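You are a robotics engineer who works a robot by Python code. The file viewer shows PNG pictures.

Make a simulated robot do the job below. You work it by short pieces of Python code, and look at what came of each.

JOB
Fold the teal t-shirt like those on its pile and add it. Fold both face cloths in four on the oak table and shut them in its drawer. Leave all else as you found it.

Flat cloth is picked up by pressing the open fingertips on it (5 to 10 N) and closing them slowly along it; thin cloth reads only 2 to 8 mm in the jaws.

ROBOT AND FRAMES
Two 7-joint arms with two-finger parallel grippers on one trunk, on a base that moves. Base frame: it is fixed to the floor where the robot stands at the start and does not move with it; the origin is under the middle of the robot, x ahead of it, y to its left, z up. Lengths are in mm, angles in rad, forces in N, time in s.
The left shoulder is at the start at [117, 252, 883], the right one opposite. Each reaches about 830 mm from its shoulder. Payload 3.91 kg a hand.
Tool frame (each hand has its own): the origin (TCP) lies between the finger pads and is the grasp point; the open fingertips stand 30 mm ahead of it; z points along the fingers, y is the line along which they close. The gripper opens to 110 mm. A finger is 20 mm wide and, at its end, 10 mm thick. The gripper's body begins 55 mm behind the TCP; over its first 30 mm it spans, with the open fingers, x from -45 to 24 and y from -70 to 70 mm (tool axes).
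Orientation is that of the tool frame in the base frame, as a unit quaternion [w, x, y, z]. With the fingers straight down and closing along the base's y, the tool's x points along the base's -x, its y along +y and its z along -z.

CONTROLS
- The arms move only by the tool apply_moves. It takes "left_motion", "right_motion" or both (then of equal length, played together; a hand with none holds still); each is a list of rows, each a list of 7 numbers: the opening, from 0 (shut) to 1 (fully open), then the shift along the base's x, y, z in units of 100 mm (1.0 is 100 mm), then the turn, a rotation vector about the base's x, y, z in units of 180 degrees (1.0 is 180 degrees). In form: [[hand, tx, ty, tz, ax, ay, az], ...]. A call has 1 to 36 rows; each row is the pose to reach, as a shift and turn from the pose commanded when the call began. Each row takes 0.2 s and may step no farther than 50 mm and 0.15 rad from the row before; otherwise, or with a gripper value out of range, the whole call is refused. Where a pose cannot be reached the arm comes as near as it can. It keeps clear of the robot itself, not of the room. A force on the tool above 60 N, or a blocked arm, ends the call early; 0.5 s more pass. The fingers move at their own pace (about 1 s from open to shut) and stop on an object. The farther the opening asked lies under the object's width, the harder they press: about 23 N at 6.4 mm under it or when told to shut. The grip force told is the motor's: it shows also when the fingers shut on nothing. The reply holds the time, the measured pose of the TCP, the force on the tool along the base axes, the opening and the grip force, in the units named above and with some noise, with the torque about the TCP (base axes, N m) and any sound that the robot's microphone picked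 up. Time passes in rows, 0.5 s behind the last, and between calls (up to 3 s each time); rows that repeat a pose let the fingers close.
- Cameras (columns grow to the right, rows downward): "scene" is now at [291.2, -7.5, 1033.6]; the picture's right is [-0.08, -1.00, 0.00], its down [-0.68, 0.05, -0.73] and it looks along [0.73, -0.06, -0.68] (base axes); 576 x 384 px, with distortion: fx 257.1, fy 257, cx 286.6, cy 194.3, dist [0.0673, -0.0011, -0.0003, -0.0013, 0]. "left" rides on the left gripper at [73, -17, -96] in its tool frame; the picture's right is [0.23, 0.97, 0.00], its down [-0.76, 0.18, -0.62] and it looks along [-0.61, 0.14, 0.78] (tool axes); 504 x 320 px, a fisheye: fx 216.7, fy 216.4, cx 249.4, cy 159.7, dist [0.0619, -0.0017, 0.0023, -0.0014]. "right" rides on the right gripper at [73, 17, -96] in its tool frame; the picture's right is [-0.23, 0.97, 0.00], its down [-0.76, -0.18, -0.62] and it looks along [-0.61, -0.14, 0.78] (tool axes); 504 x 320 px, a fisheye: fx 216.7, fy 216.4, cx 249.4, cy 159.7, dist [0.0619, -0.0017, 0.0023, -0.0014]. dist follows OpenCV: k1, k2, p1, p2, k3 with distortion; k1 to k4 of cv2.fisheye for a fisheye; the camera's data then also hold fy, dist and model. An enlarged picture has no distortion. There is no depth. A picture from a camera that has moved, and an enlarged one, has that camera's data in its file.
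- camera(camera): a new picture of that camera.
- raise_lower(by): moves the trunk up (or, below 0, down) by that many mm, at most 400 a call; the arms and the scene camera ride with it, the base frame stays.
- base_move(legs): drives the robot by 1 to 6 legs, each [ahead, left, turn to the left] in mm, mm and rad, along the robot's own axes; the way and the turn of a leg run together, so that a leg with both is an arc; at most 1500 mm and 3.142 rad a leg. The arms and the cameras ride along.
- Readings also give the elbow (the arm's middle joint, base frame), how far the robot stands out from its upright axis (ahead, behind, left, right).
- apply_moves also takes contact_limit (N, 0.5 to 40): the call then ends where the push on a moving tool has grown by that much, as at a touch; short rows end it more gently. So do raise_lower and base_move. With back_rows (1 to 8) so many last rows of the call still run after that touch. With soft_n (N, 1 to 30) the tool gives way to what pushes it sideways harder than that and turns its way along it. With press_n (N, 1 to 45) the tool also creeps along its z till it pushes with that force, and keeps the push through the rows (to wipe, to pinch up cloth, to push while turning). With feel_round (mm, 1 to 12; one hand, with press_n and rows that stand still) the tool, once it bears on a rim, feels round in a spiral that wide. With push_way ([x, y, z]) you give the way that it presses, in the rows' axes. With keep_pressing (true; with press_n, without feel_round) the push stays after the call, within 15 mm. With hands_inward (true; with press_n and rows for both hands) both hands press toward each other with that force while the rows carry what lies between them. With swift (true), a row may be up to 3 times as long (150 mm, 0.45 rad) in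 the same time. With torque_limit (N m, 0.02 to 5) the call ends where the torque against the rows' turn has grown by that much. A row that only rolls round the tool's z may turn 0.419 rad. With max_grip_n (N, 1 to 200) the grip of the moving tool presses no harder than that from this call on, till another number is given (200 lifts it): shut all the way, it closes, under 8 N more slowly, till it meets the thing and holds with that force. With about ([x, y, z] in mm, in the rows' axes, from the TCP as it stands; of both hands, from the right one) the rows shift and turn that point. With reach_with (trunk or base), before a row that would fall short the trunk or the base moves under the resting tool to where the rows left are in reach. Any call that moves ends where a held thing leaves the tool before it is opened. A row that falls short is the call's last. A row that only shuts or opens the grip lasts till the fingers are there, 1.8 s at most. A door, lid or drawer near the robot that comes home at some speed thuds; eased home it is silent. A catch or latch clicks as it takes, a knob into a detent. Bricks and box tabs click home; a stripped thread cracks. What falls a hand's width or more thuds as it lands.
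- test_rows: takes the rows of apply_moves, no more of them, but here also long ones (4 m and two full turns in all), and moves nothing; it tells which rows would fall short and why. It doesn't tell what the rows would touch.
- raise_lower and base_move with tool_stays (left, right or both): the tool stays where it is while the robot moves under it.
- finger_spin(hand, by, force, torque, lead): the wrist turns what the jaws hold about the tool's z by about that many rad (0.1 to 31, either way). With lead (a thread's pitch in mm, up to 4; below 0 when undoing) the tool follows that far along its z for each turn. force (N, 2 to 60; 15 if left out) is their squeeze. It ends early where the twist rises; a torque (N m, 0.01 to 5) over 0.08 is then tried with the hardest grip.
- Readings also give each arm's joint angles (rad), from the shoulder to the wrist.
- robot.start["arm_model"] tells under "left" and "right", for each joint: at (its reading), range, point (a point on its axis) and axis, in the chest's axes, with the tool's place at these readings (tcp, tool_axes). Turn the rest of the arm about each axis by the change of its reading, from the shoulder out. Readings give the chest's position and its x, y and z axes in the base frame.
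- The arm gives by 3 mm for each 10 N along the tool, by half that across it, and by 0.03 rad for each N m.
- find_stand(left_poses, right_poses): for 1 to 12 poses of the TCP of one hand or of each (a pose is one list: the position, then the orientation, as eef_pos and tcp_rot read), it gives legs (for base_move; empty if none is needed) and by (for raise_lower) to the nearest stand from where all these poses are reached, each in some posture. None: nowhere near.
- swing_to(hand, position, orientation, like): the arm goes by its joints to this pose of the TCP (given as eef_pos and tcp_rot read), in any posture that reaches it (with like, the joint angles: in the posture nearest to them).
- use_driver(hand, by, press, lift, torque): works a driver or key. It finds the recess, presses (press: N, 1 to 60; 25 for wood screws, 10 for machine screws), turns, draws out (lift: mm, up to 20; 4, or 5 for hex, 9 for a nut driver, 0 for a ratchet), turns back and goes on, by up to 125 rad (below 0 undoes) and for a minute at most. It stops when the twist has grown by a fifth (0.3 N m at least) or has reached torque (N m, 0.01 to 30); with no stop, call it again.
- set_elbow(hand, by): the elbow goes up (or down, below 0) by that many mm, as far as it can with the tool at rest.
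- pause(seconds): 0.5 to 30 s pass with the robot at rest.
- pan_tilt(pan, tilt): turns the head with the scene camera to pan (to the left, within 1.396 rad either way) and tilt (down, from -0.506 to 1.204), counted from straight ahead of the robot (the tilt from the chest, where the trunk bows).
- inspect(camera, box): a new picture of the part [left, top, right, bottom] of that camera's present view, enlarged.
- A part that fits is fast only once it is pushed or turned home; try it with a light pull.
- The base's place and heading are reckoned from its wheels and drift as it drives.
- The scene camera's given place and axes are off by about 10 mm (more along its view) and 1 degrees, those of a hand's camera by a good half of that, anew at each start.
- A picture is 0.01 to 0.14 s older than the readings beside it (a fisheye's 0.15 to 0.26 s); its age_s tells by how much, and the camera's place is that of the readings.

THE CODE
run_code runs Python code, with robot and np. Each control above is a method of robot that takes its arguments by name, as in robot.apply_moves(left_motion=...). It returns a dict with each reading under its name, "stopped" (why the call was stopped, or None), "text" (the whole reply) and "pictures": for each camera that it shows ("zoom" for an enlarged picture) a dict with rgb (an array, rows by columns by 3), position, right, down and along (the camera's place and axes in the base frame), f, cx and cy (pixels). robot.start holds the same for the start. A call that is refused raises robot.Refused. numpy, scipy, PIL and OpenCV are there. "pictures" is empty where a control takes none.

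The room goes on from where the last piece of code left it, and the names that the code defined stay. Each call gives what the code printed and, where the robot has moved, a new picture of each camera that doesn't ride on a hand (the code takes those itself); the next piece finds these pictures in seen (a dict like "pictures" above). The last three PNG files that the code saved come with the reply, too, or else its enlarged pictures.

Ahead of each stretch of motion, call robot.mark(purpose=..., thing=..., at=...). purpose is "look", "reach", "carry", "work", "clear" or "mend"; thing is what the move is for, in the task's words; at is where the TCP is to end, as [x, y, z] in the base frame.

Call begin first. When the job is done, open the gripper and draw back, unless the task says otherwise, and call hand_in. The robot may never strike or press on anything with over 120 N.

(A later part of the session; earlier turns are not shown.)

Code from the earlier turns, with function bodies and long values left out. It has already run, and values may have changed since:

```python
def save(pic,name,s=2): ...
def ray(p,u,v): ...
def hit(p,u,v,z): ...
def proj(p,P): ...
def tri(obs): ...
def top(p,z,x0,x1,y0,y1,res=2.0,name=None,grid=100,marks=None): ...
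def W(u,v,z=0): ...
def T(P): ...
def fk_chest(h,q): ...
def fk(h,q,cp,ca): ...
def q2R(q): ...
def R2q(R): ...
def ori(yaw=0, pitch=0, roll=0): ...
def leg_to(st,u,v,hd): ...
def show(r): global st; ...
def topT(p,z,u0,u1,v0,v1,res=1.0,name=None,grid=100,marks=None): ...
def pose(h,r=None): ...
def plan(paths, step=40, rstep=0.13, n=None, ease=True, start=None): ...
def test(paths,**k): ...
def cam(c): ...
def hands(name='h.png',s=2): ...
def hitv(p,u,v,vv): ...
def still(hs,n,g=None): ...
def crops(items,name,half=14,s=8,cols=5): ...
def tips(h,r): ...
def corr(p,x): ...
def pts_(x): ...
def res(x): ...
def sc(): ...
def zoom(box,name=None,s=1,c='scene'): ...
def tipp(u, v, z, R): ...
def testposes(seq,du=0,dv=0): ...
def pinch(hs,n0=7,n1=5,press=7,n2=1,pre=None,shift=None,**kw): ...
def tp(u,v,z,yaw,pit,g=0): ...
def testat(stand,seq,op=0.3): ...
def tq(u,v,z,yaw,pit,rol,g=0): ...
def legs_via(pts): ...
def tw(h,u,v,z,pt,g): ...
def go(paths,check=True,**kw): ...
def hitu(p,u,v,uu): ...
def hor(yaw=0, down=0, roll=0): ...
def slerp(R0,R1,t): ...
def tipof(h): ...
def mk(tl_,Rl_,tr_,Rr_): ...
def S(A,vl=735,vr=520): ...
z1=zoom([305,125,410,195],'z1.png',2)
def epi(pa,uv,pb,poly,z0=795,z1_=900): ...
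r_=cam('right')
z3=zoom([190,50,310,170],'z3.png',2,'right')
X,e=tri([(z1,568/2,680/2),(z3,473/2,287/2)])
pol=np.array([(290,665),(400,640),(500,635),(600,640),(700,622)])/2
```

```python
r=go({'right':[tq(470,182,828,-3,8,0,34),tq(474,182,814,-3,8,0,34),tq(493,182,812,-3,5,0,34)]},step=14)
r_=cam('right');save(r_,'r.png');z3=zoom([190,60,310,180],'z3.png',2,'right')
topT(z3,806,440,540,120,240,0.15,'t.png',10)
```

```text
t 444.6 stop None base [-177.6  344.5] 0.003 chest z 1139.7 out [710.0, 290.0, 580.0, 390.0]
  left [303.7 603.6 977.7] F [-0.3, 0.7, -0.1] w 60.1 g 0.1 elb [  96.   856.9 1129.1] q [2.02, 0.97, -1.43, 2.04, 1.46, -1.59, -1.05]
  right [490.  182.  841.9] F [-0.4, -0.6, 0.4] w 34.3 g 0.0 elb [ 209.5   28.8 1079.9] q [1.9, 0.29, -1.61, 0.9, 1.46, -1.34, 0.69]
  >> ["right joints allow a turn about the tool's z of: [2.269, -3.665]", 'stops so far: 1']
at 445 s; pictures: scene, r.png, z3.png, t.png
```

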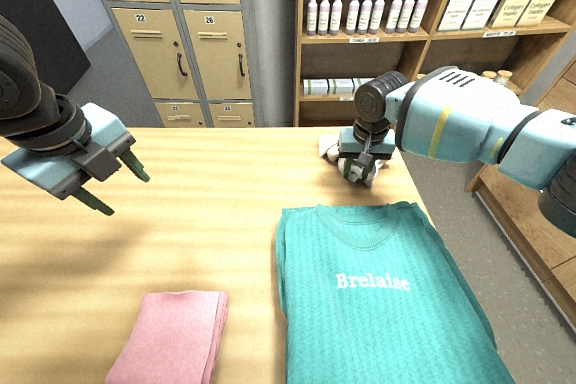

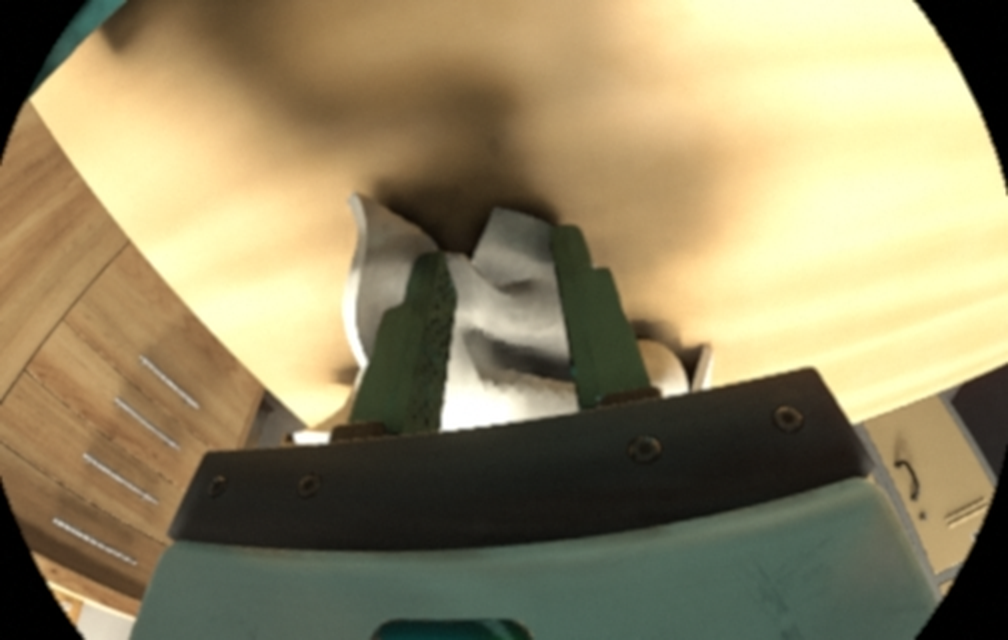

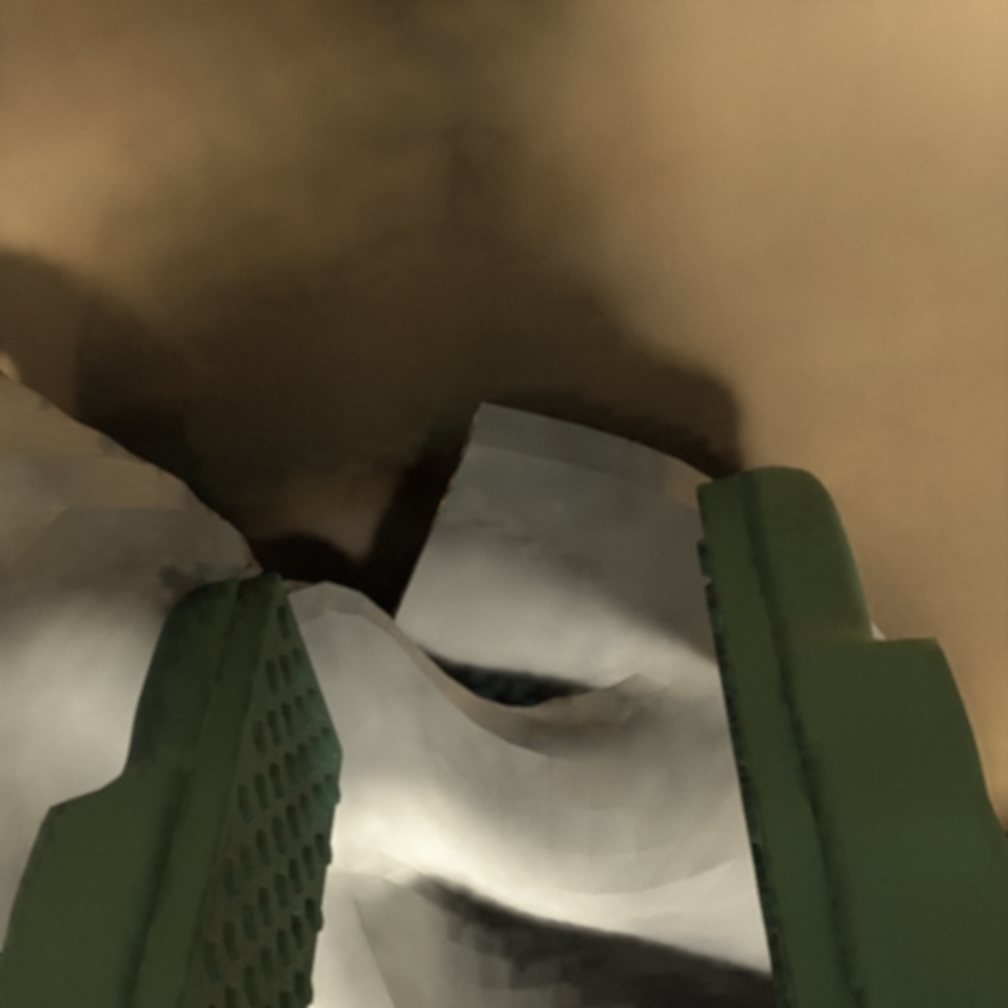

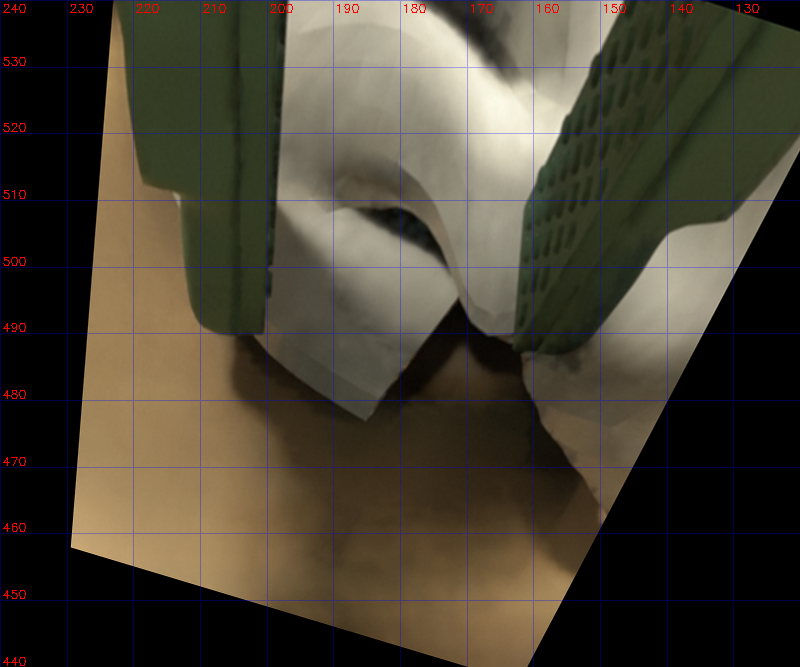

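```python
z1=zoom([305,125,410,205],'z1.png',2)
z3=zoom([130,70,290,230],'z3.png',2,'right')
```

```text
at 445 s; pictures: z1.png, z3.png
```

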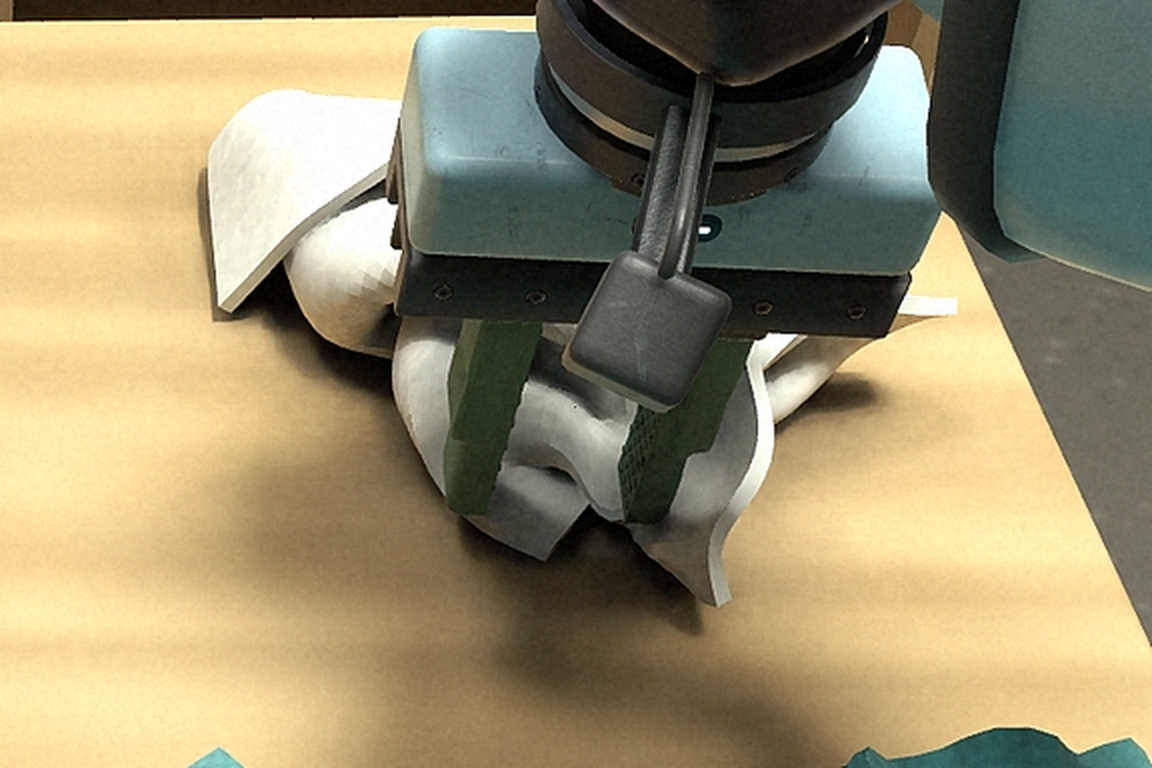

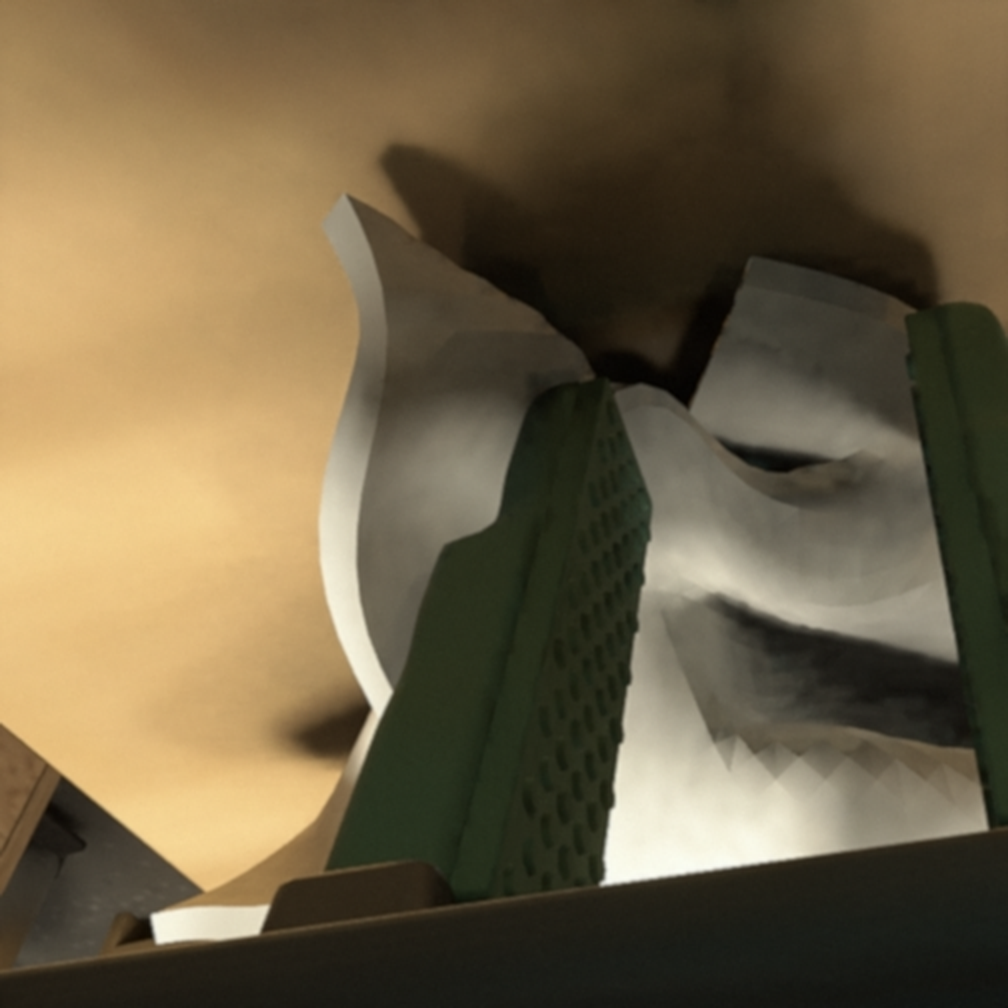

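```python
X,e=tri([(z1,720/2,603/2),(z3,340/2,205/2)]);print('W3',T(X),e)
r=go({'right':[tq(488,176,850,-3,6,0,34),tq(468,140,872,0,8,0,40)]},step=20)
z1=zoom([305,125,410,205],'z1.png',2)
z3=zoom([170,40,330,200],'z3.png',2,'right')
```

```text
W3 [457.2 143.8 807.3] [array([-0.5,  0.2]), array([-1. ,  0.5])]
t 446.4 stop None base [-177.6  344.5] 0.003 chest z 1140.9 out [680.0, 290.0, 580.0, 460.0]
  left [303.7 603.7 977.6] F [-0.5, 0.1, -0.1] w 60.1 g 0.2 elb [  96.   856.9 1129.1] q [2.02, 0.97, -1.43, 2.04, 1.46, -1.59, -1.05]
  right [464.4 140.2 901.9] F [-0.3, -0.5, -0.9] w 40.3 g 0.1 elb [ 189.8  -42.6 1113. ] q [1.99, 0.51, -1.6, 1.24, 1.45, -1.39, 0.74]
  >> ["right joints allow a turn about the tool's z of: [2.269, -3.665]", 'stops so far: 1']
at 446 s; pictures: scene, z1.png, z3.png
```

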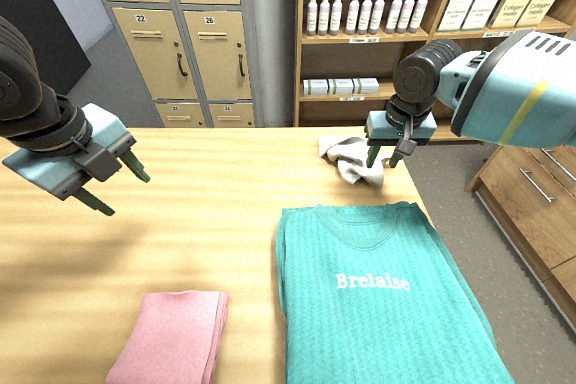

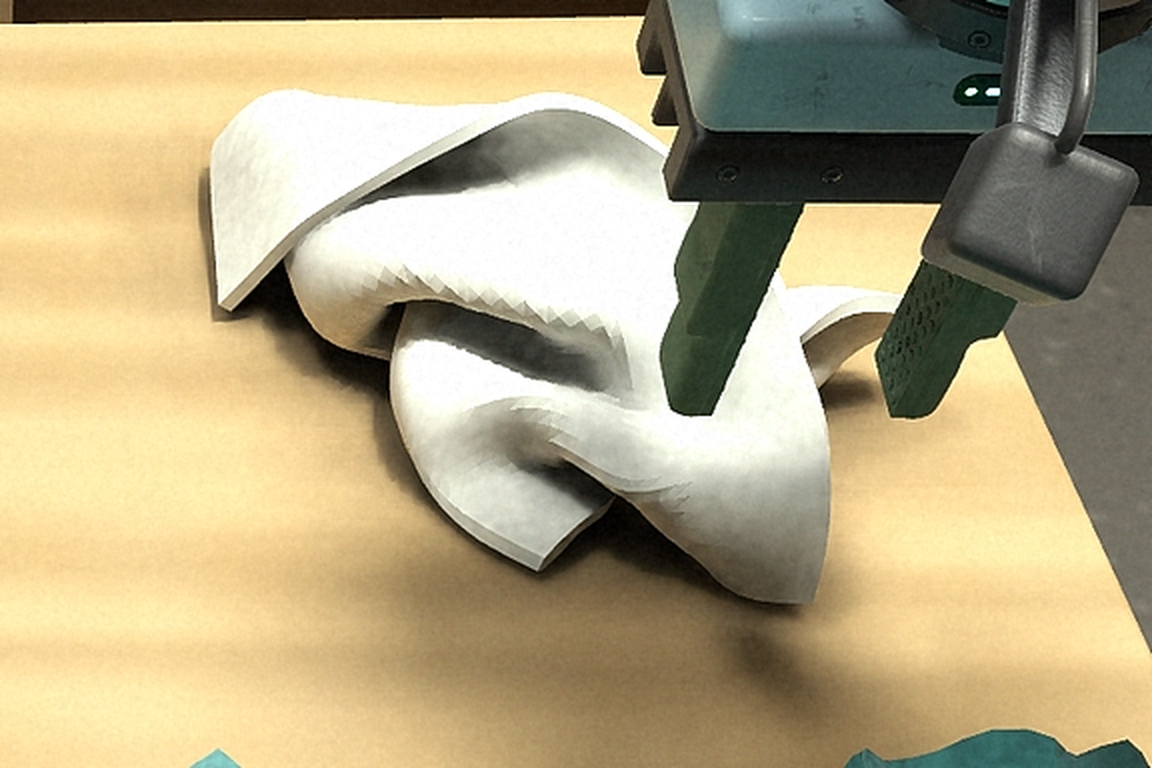

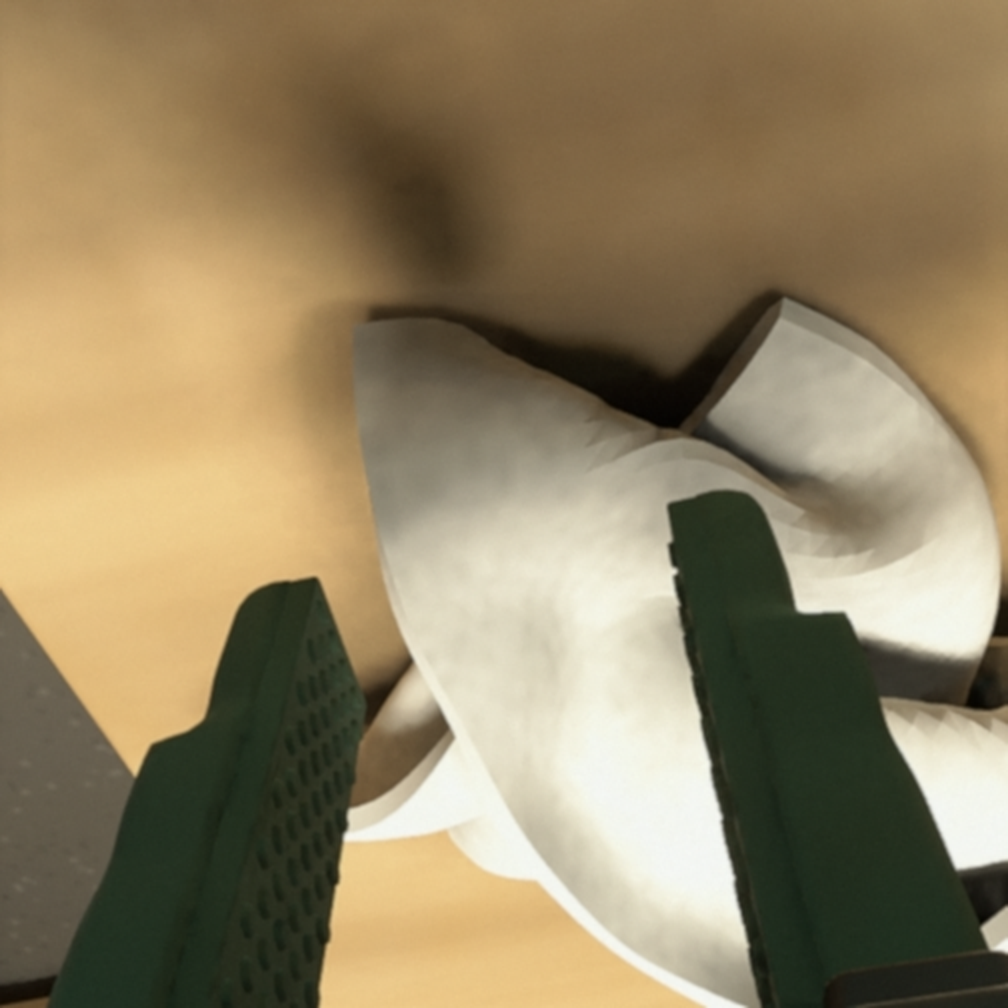

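```python
X,e=tri([(z1,812/2,602/2),(z3,358/2,325/2)]);print('W3',T(X),e)
pol=np.array([(358,325),(355,400),(370,500),(392,595),(412,660),(460,745)])/2
for uv in [(822,555),(828,500),(828,445),(820,390)]: print('R',uv,epi(z1,np.array(uv)/2,z3,pol))
pol=np.array([(358,325),(440,318),(520,358),(600,400),(660,428),(700,438)])/2
for uv in [(760,601),(720,578),(670,535),(625,500)]: print('L',uv,epi(z1,np.array(uv)/2,z3,pol))
for z in (806,815,825): print(z,[np.round(T(hit(z3,a/2,b/2,z))[:2]) for a,b in [(358,325),(355,400),(370,500),(392,595),(440,318),(520,358),(600,400),(660,428)]])
```

```text
W3 [462.7 119.3 803.7] [array([-3.1, -1.5]), array([-5. , -1.8])]
R (822, 555) (np.float64(0.03235930380144417), array([450.4, 126.3, 833. ]))
R (828, 500) (np.float64(0.1616014047673255), array([466.2, 121.9, 836. ]))
R (828, 445) (np.float64(0.023923264825097802), array([477.4, 121.5, 844. ]))
R (820, 390) (np.float64(0.08774575037238655), array([492.4, 121.2, 848.5]))
L (760, 601) (np.float64(0.03277527092724884), array([468. , 128.1, 797. ]))
L (720, 578) (np.float64(0.25423730837940106), array([471.4, 139. , 802. ]))
L (670, 535) (np.float64(0.10222479076177357), array([478.6, 152.4, 810.5]))
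L (625, 500) (np.float64(0.05662554251446464), array([485.3, 164.1, 816.5]))
806 [array([463., 121.]), array([475., 117.]), array([494., 113.]), array([515., 111.]), array([465., 134.]), array([474., 145.]), array([485., 156.]), array([492., 165.])]
815 [array([458., 123.]), array([470., 119.]), array([488., 115.]), array([509., 113.]), array([460., 135.]), array([469., 145.]), array([479., 156.]), array([487., 165.])]
825 [array([454., 125.]), array([465., 121.]), array([482., 118.]), array([501., 116.]), array([456., 136.]), array([464., 146.]), array([474., 156.]), array([481., 164.])]
at 446 s; pictures: none, as the robot has not moved
```

```python
r=go({'right':[tq(476,122,850,0,4,0,36),tq(477,122,807,0,3,0,36)]},step=14)
z1=zoom([305,125,410,205],'z1.png',2)
z3=zoom([170,60,330,220],'z3.png',2,'right')
```

```text
t 448.6 stop None base [-177.6  344.5] 0.003 chest z 1140.8 out [700.0, 290.0, 580.0, 440.0]
  left [303.6 603.5 977.7] F [-0.6, -0.1, -0.2] w 60.1 g 0.0 elb [  96.   856.9 1129.1] q [2.02, 0.97, -1.43, 2.04, 1.46, -1.59, -1.05]
  right [474.6 121.6 837.1] F [-0.4, -0.5, 1.0] w 37.2 g 0.0 elb [ 195.5  -20.1 1083.1] q [1.9, 0.44, -1.63, 1.01, 1.49, -1.35, 0.59]
  >> ["right joints allow a turn about the tool's z of: [2.443, -3.491]", 'stops so far: 1']
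at 449 s; pictures: scene, z1.png, z3.png
```

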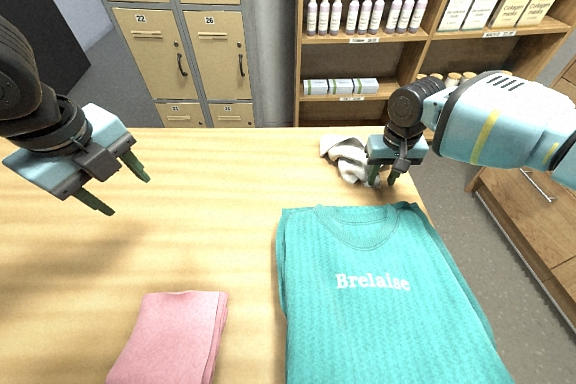

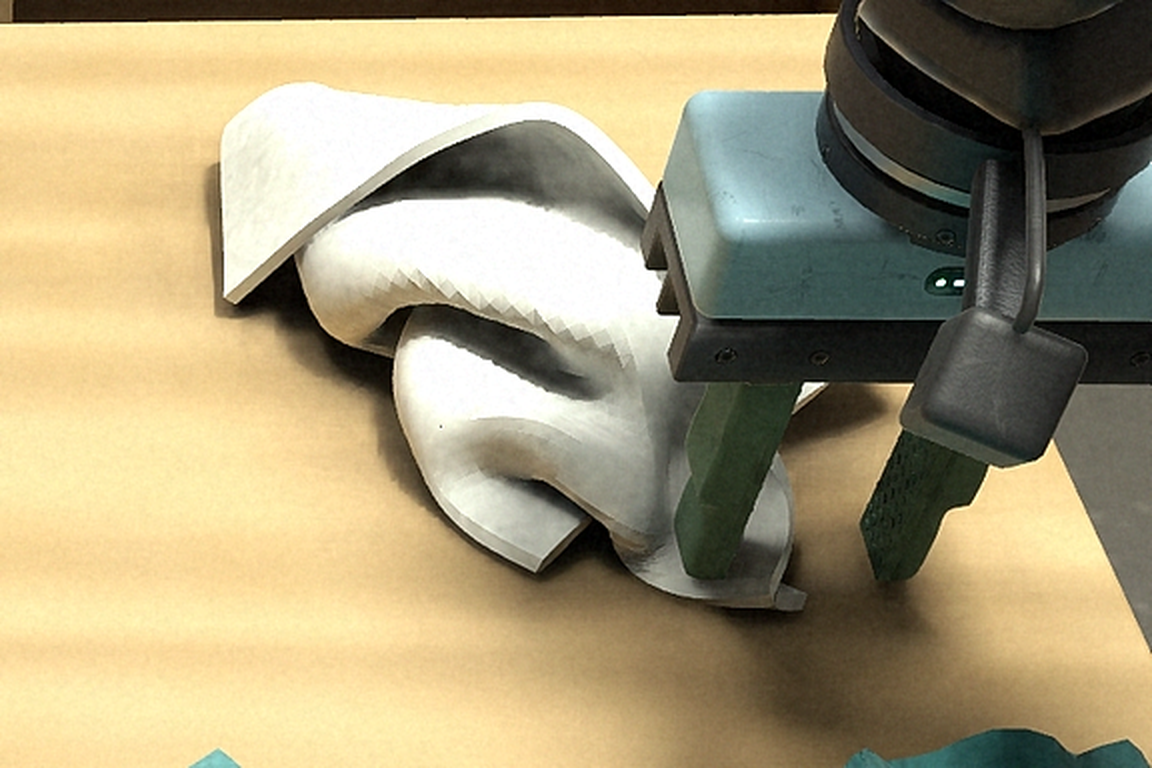

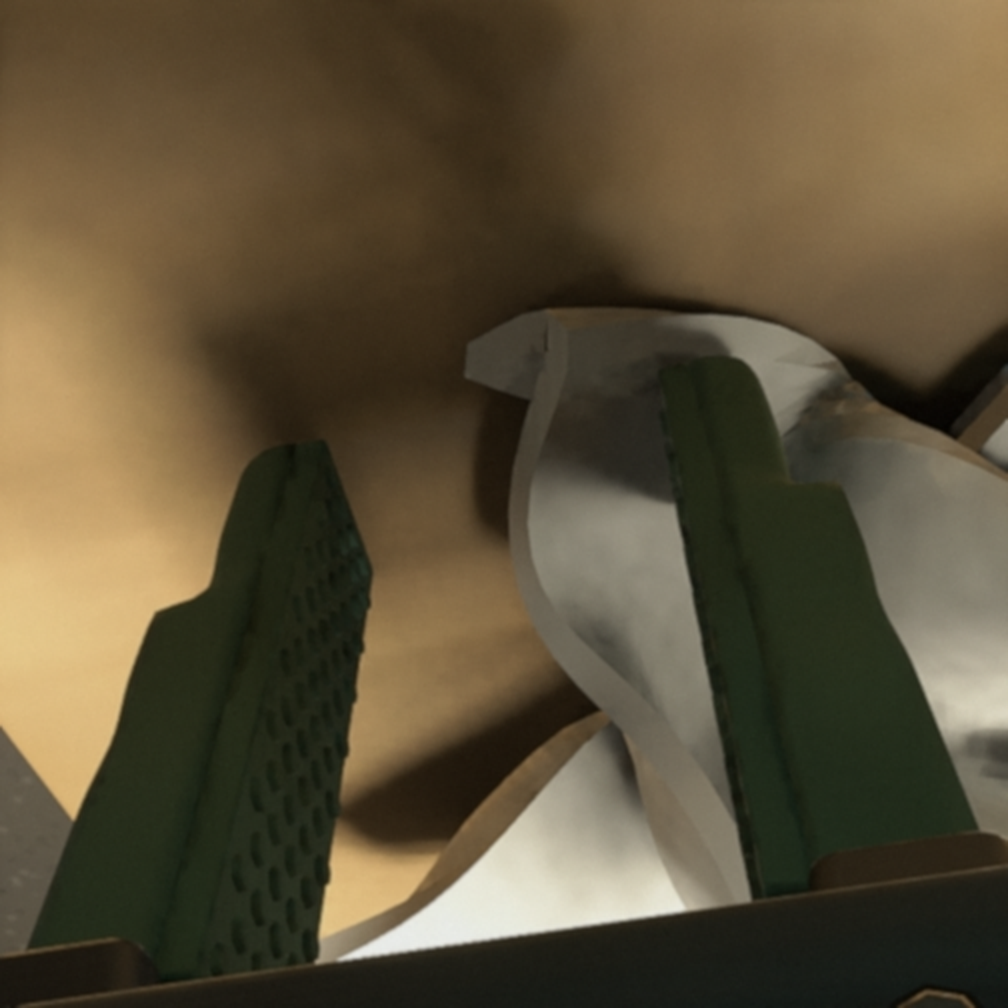

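```python
r=go({'right':[tq(477,137,805,0,3,0,0)]},n=5,ease=False,hold=2)
robot.mark(purpose='carry',thing='white face cloth',at=list(W(400,250,1150)))
if r['right_width']>2:
    r=go({'right':[tq(474,142,865,0,5,0,0)]},step=20)
z1=zoom([305,115,430,205],'z1.png',2)
z3=zoom([170,60,330,220],'z3.png',2,'right')
```

```text
t 450.0 stop None base [-177.6  344.5] 0.003 chest z 1140.8 out [700.0, 290.0, 580.0, 420.0]
  left [303.4 603.5 977.8] F [-0.5, 0.3, -0.1] w 60.1 g 0.0 elb [  96.   856.9 1129.1] q [2.02, 0.97, -1.43, 2.04, 1.46, -1.59, -1.05]
  right [475.3 136.9 836. ] F [-0.7, -1.6, 3.3] w 4.0 g 22.7 elb [ 199.5   -7.9 1080.9] q [1.89, 0.4, -1.63, 0.99, 1.48, -1.36, 0.61]
  >> ["right joints allow a turn about the tool's z of: [2.443, -3.491]", 'stops so far: 1']
t 451.3 stop None base [-177.6  344.5] 0.003 chest z 1138.7 out [690.0, 290.0, 580.0, 440.0]
  left [303.7 603.6 977.9] F [-0.3, 0.7, 0.0] w 60.1 g 0.1 elb [  95.8  856.7 1127.9] q [2.02, 0.97, -1.42, 2.04, 1.46, -1.6, -1.05]
  right [471.2 142.8 893.3] F [0.0, -0.6, -0.6] w 3.7 g 22.8 elb [ 197.6  -24.9 1110.8] q [1.99, 0.45, -1.62, 1.12, 1.51, -1.42, 0.68]
  >> ["right joints allow a turn about the tool's z of: [2.269, -3.665]", 'stops so far: 1']
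at 451 s; pictures: scene, z1.png, z3.png
```

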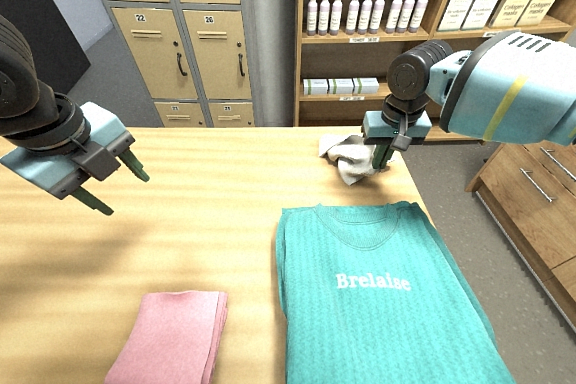

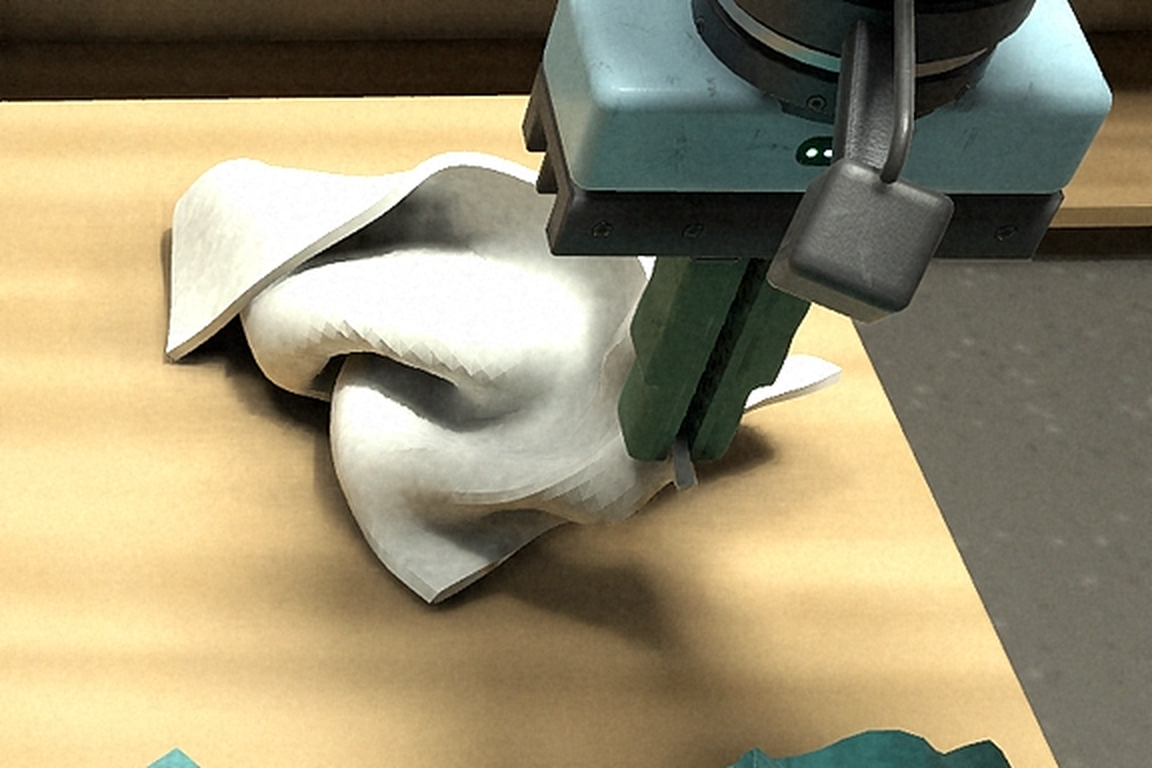

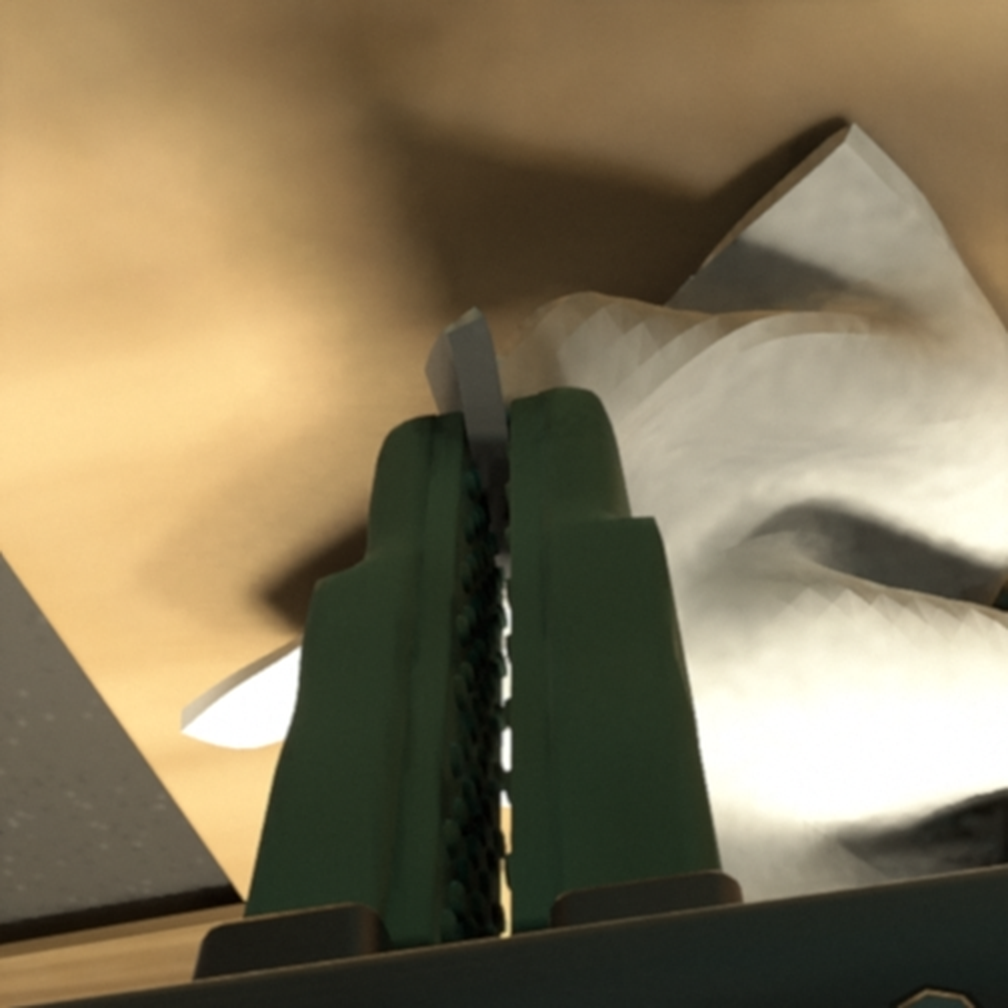

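```python
P={'right':[tq(490,170,980,0,15,0),tq(480,235,1100,0,28,0),tq(455,300,1178,0,38,0)]}
r=go(P,step=24)
p=sc();save(p,'s.png');r_=cam('right');save(r_,'r.png')
```

```text
t 455.4 stop None base [-177.6  344.5] 0.003 chest z 1140.7 out [640.0, 290.0, 580.0, 380.0]
  left [303.7 603.5 977.7] F [-0.4, 0.4, -0.4] w 60.1 g 0.1 elb [  95.8  856.8 1128.9] q [2.02, 0.97, -1.43, 2.04, 1.46, -1.59, -1.05]
  right [ 436.4  300.4 1201.5] F [-0.1, 0.5, -1.3] w 3.7 g 22.9 elb [ 186.3   35.  1264.9] q [2.46, 0.27, -1.48, 1.4, 1.33, -1.54, 1.13]
  >> ["right joints allow a turn about the tool's z of: [1.92, -4.014]", 'stops so far: 1']
at 457 s; pictures: scene, s.png, r.png
```

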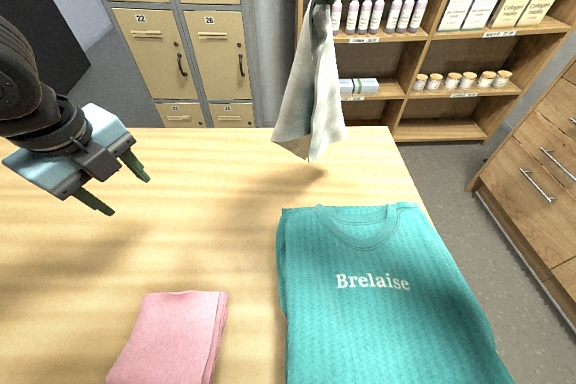

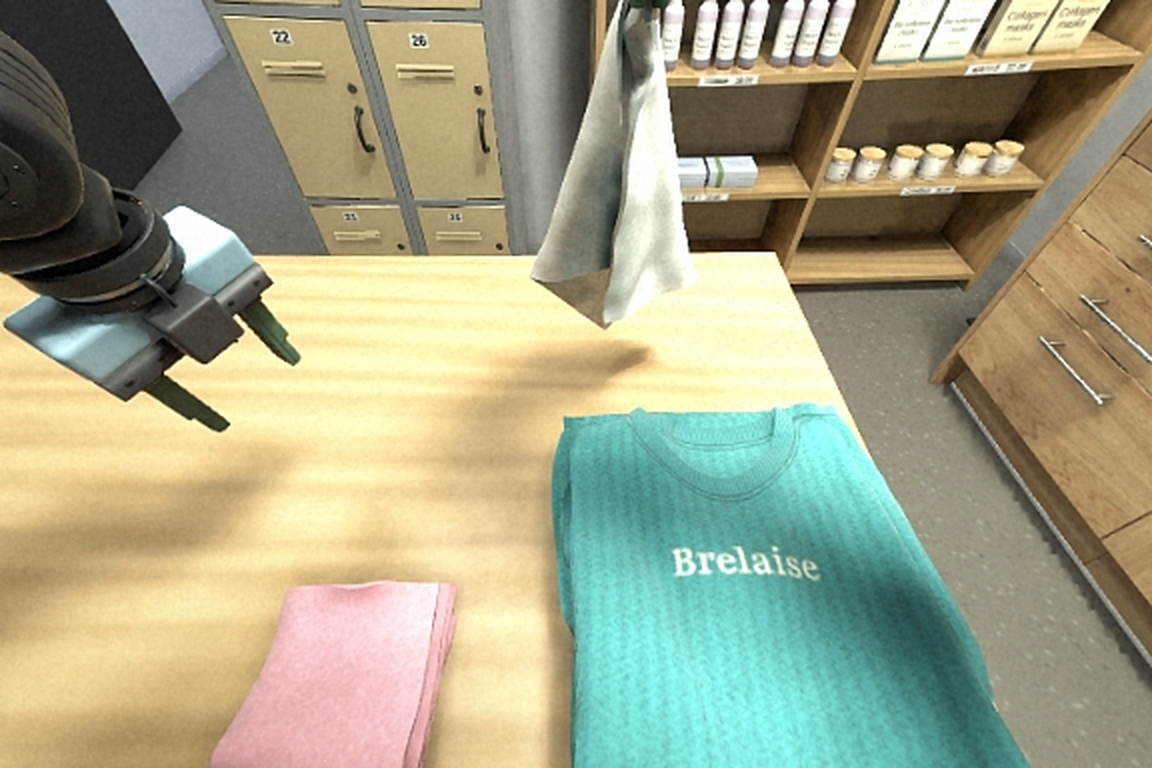

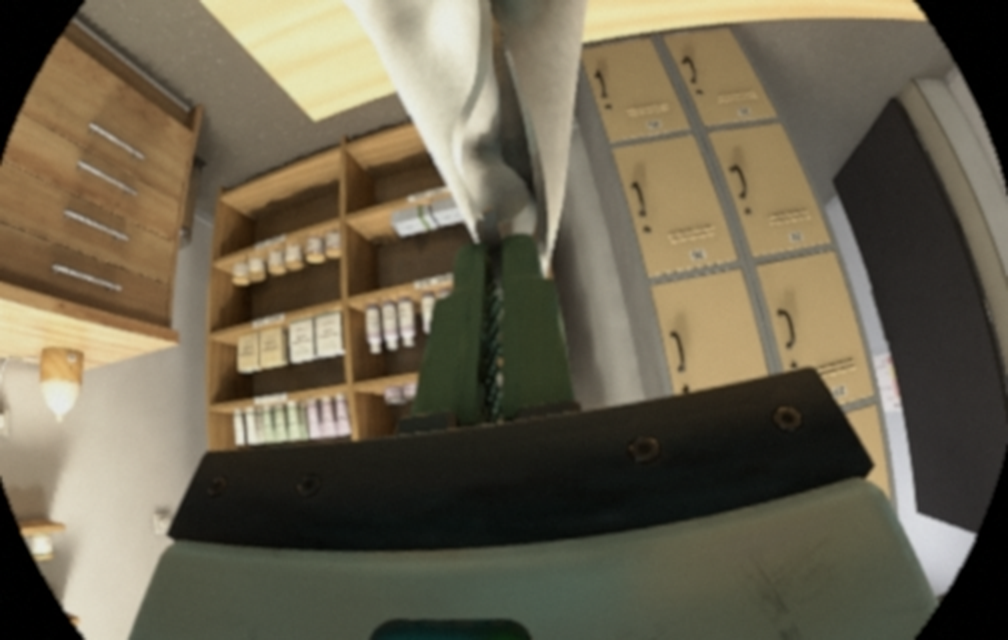

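```python
robot.mark(purpose='carry',thing='white face cloth',at=list(W(195,726,1200)))
r=robot.base_move(legs=legs_via([(-200,560,0),(-420,770,0)]));st=r;show(r)
p=sc();save(p,'s.png');l,r_=hands()
z1=zoom([235,0,385,180],'z1.png',2)
```

```text
t 462.3 stop None base [-421.3  773.2] -0.004 chest z 1140.7 out [640.0, 290.0, 580.0, 380.0]
  left [  61.9 1029.3  977.6] F [-0.6, 0.3, -0.2] w 60.1 g 0.0 elb [-146.1 1283.7 1129. ] q [2.02, 0.97, -1.43, 2.04, 1.46, -1.59, -1.05]
  right [ 194.1  725.2 1200.4] F [-0.2, 0.1, -1.2] w 3.7 g 23.5 elb [ -57.6  461.6 1264. ] q [2.46, 0.27, -1.48, 1.4, 1.33, -1.54, 1.13]
  >> ['stops so far: 1']
at 465 s; pictures: scene, s.png, h.png, z1.png
```

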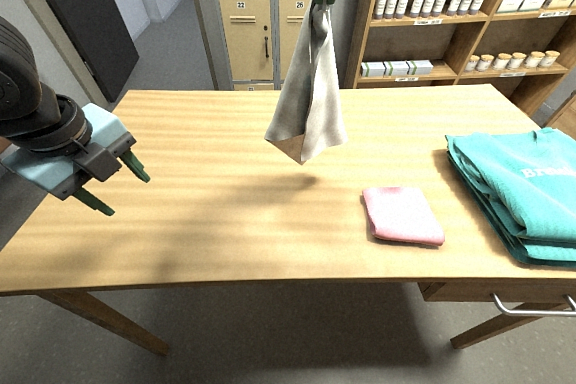

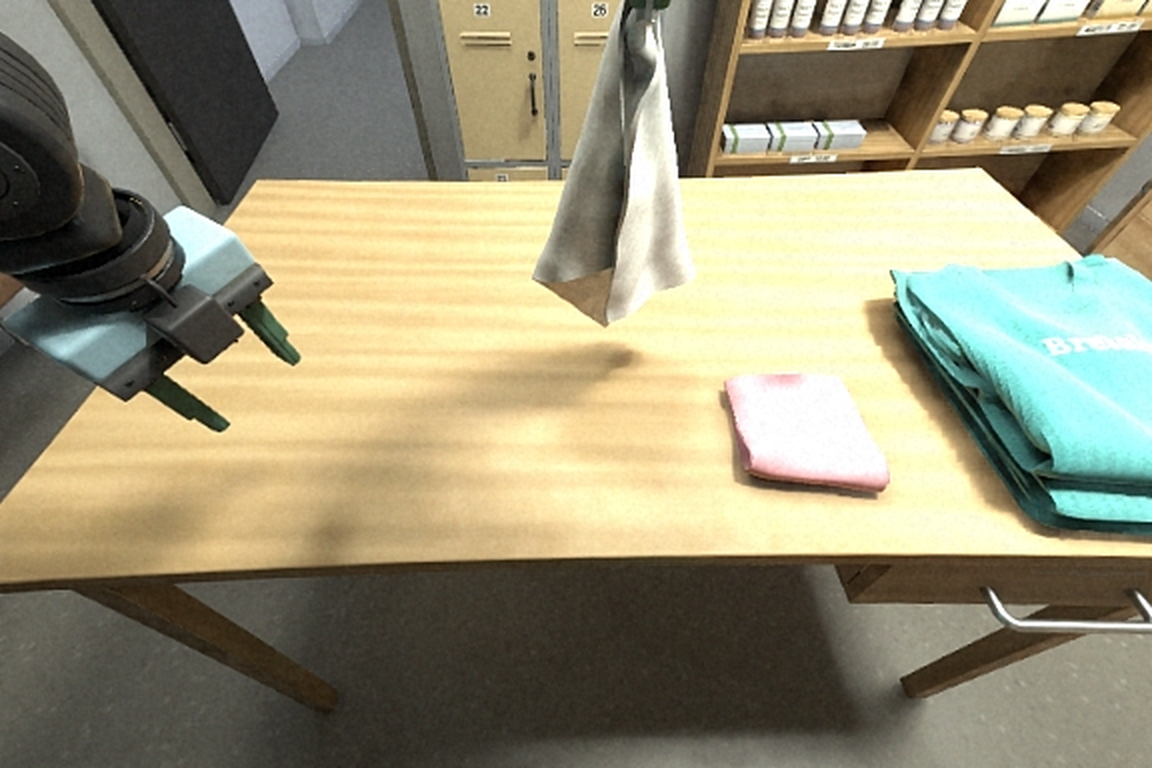

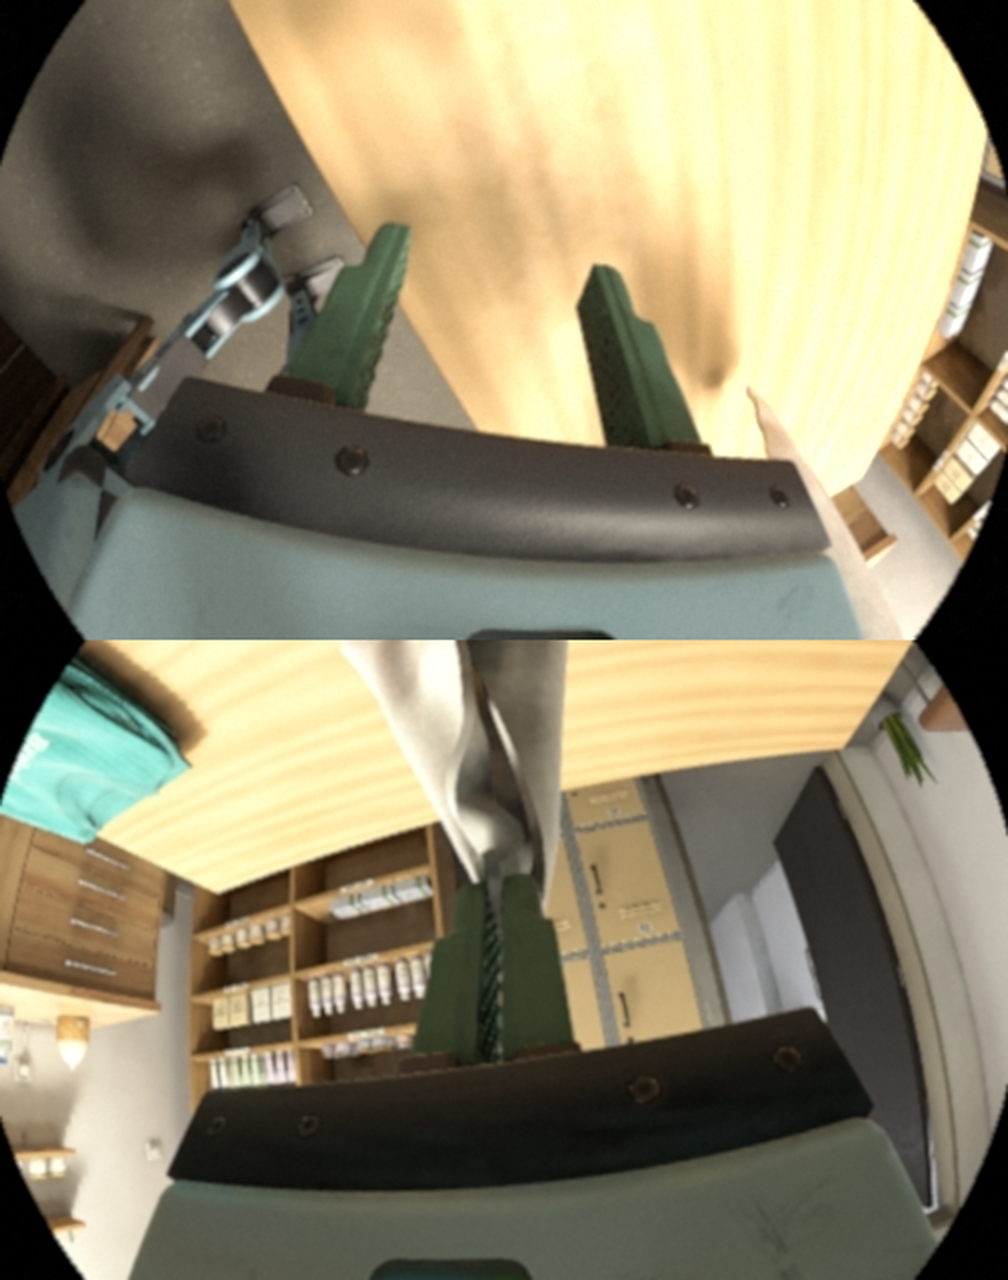

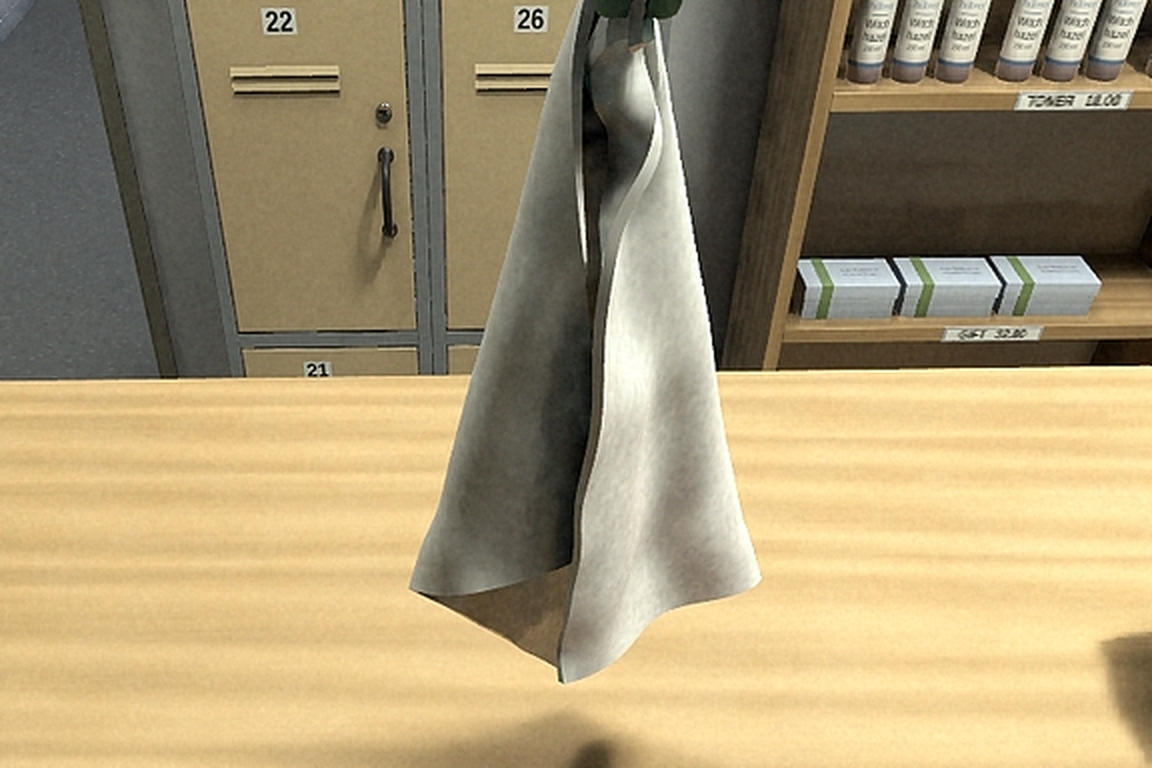

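```python
ap=tipof('right')[0];print(ap)
for z in (900,915,930,945): 
    q=T(hit(z1,563/2,682/2,z));q2=T(hit(z1,760/2,580/2,z));q3=T(hit(z1,412/2,590/2,z));print(z,q,np.linalg.norm(q-ap).round(),q2,q3)
X,e=tri([(z1,560/2,668/2),(l,750/2,388/2)]);print('low',T(X),e)
robot.mark(purpose='reach',thing='white face cloth',at=list(W(150,780,945)))
P={'left':[((50,950,975),slerp(pose('left')[1],hor(-30,12),.5),50),((55,860,945),hor(-30,12),44)]}
r=go(P)
p=sc();l,r_=hands()
z1=zoom([235,60,385,180],'z1.png',2)
```

```text
[ 212.6  725.3 1176.8]
900 [208.1 733.  900. ] 277.0 [288.9 624.2 900. ] [280.4 809.2 900. ]
915 [191.3 734.7 915. ] 263.0 [268.9 630.2 915. ] [260.7 807.8 915. ]
930 [174.5 736.4 930. ] 250.0 [248.8 636.3 930. ] [241.  806.4 930. ]
945 [157.7 738.1 945. ] 239.0 [228.8 642.4 945. ] [221.3 805.  945. ]
low [271.2 729.5 843.5] [array([-1. ,  7.1]), array([3.5, 1.4])]
t 470.2 stop None base [-421.6  773.6] -0.002 chest z 1140.5 out [640.0, 290.0, 550.0, 380.0]
  left [ 54.2 860.5 944.6] F [0.3, 0.6, 0.3] w 44.0 g 0.1 elb [-124.9 1252.9 1058. ] q [1.78, 0.84, -1.85, 2.36, -0.35, -1.05, -1.46]
  right [ 193.1  726.2 1200.9] F [0.1, 0.4, -1.2] w 3.7 g 23.6 elb [ -58.5  461.3 1265. ] q [2.46, 0.27, -1.48, 1.4, 1.33, -1.54, 1.13]
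  >> ["left joints allow a turn about the tool's z of: [2.094, -5.76]", 'stops so far: 1']
at 471 s; pictures: scene, h.png, z1.png
```

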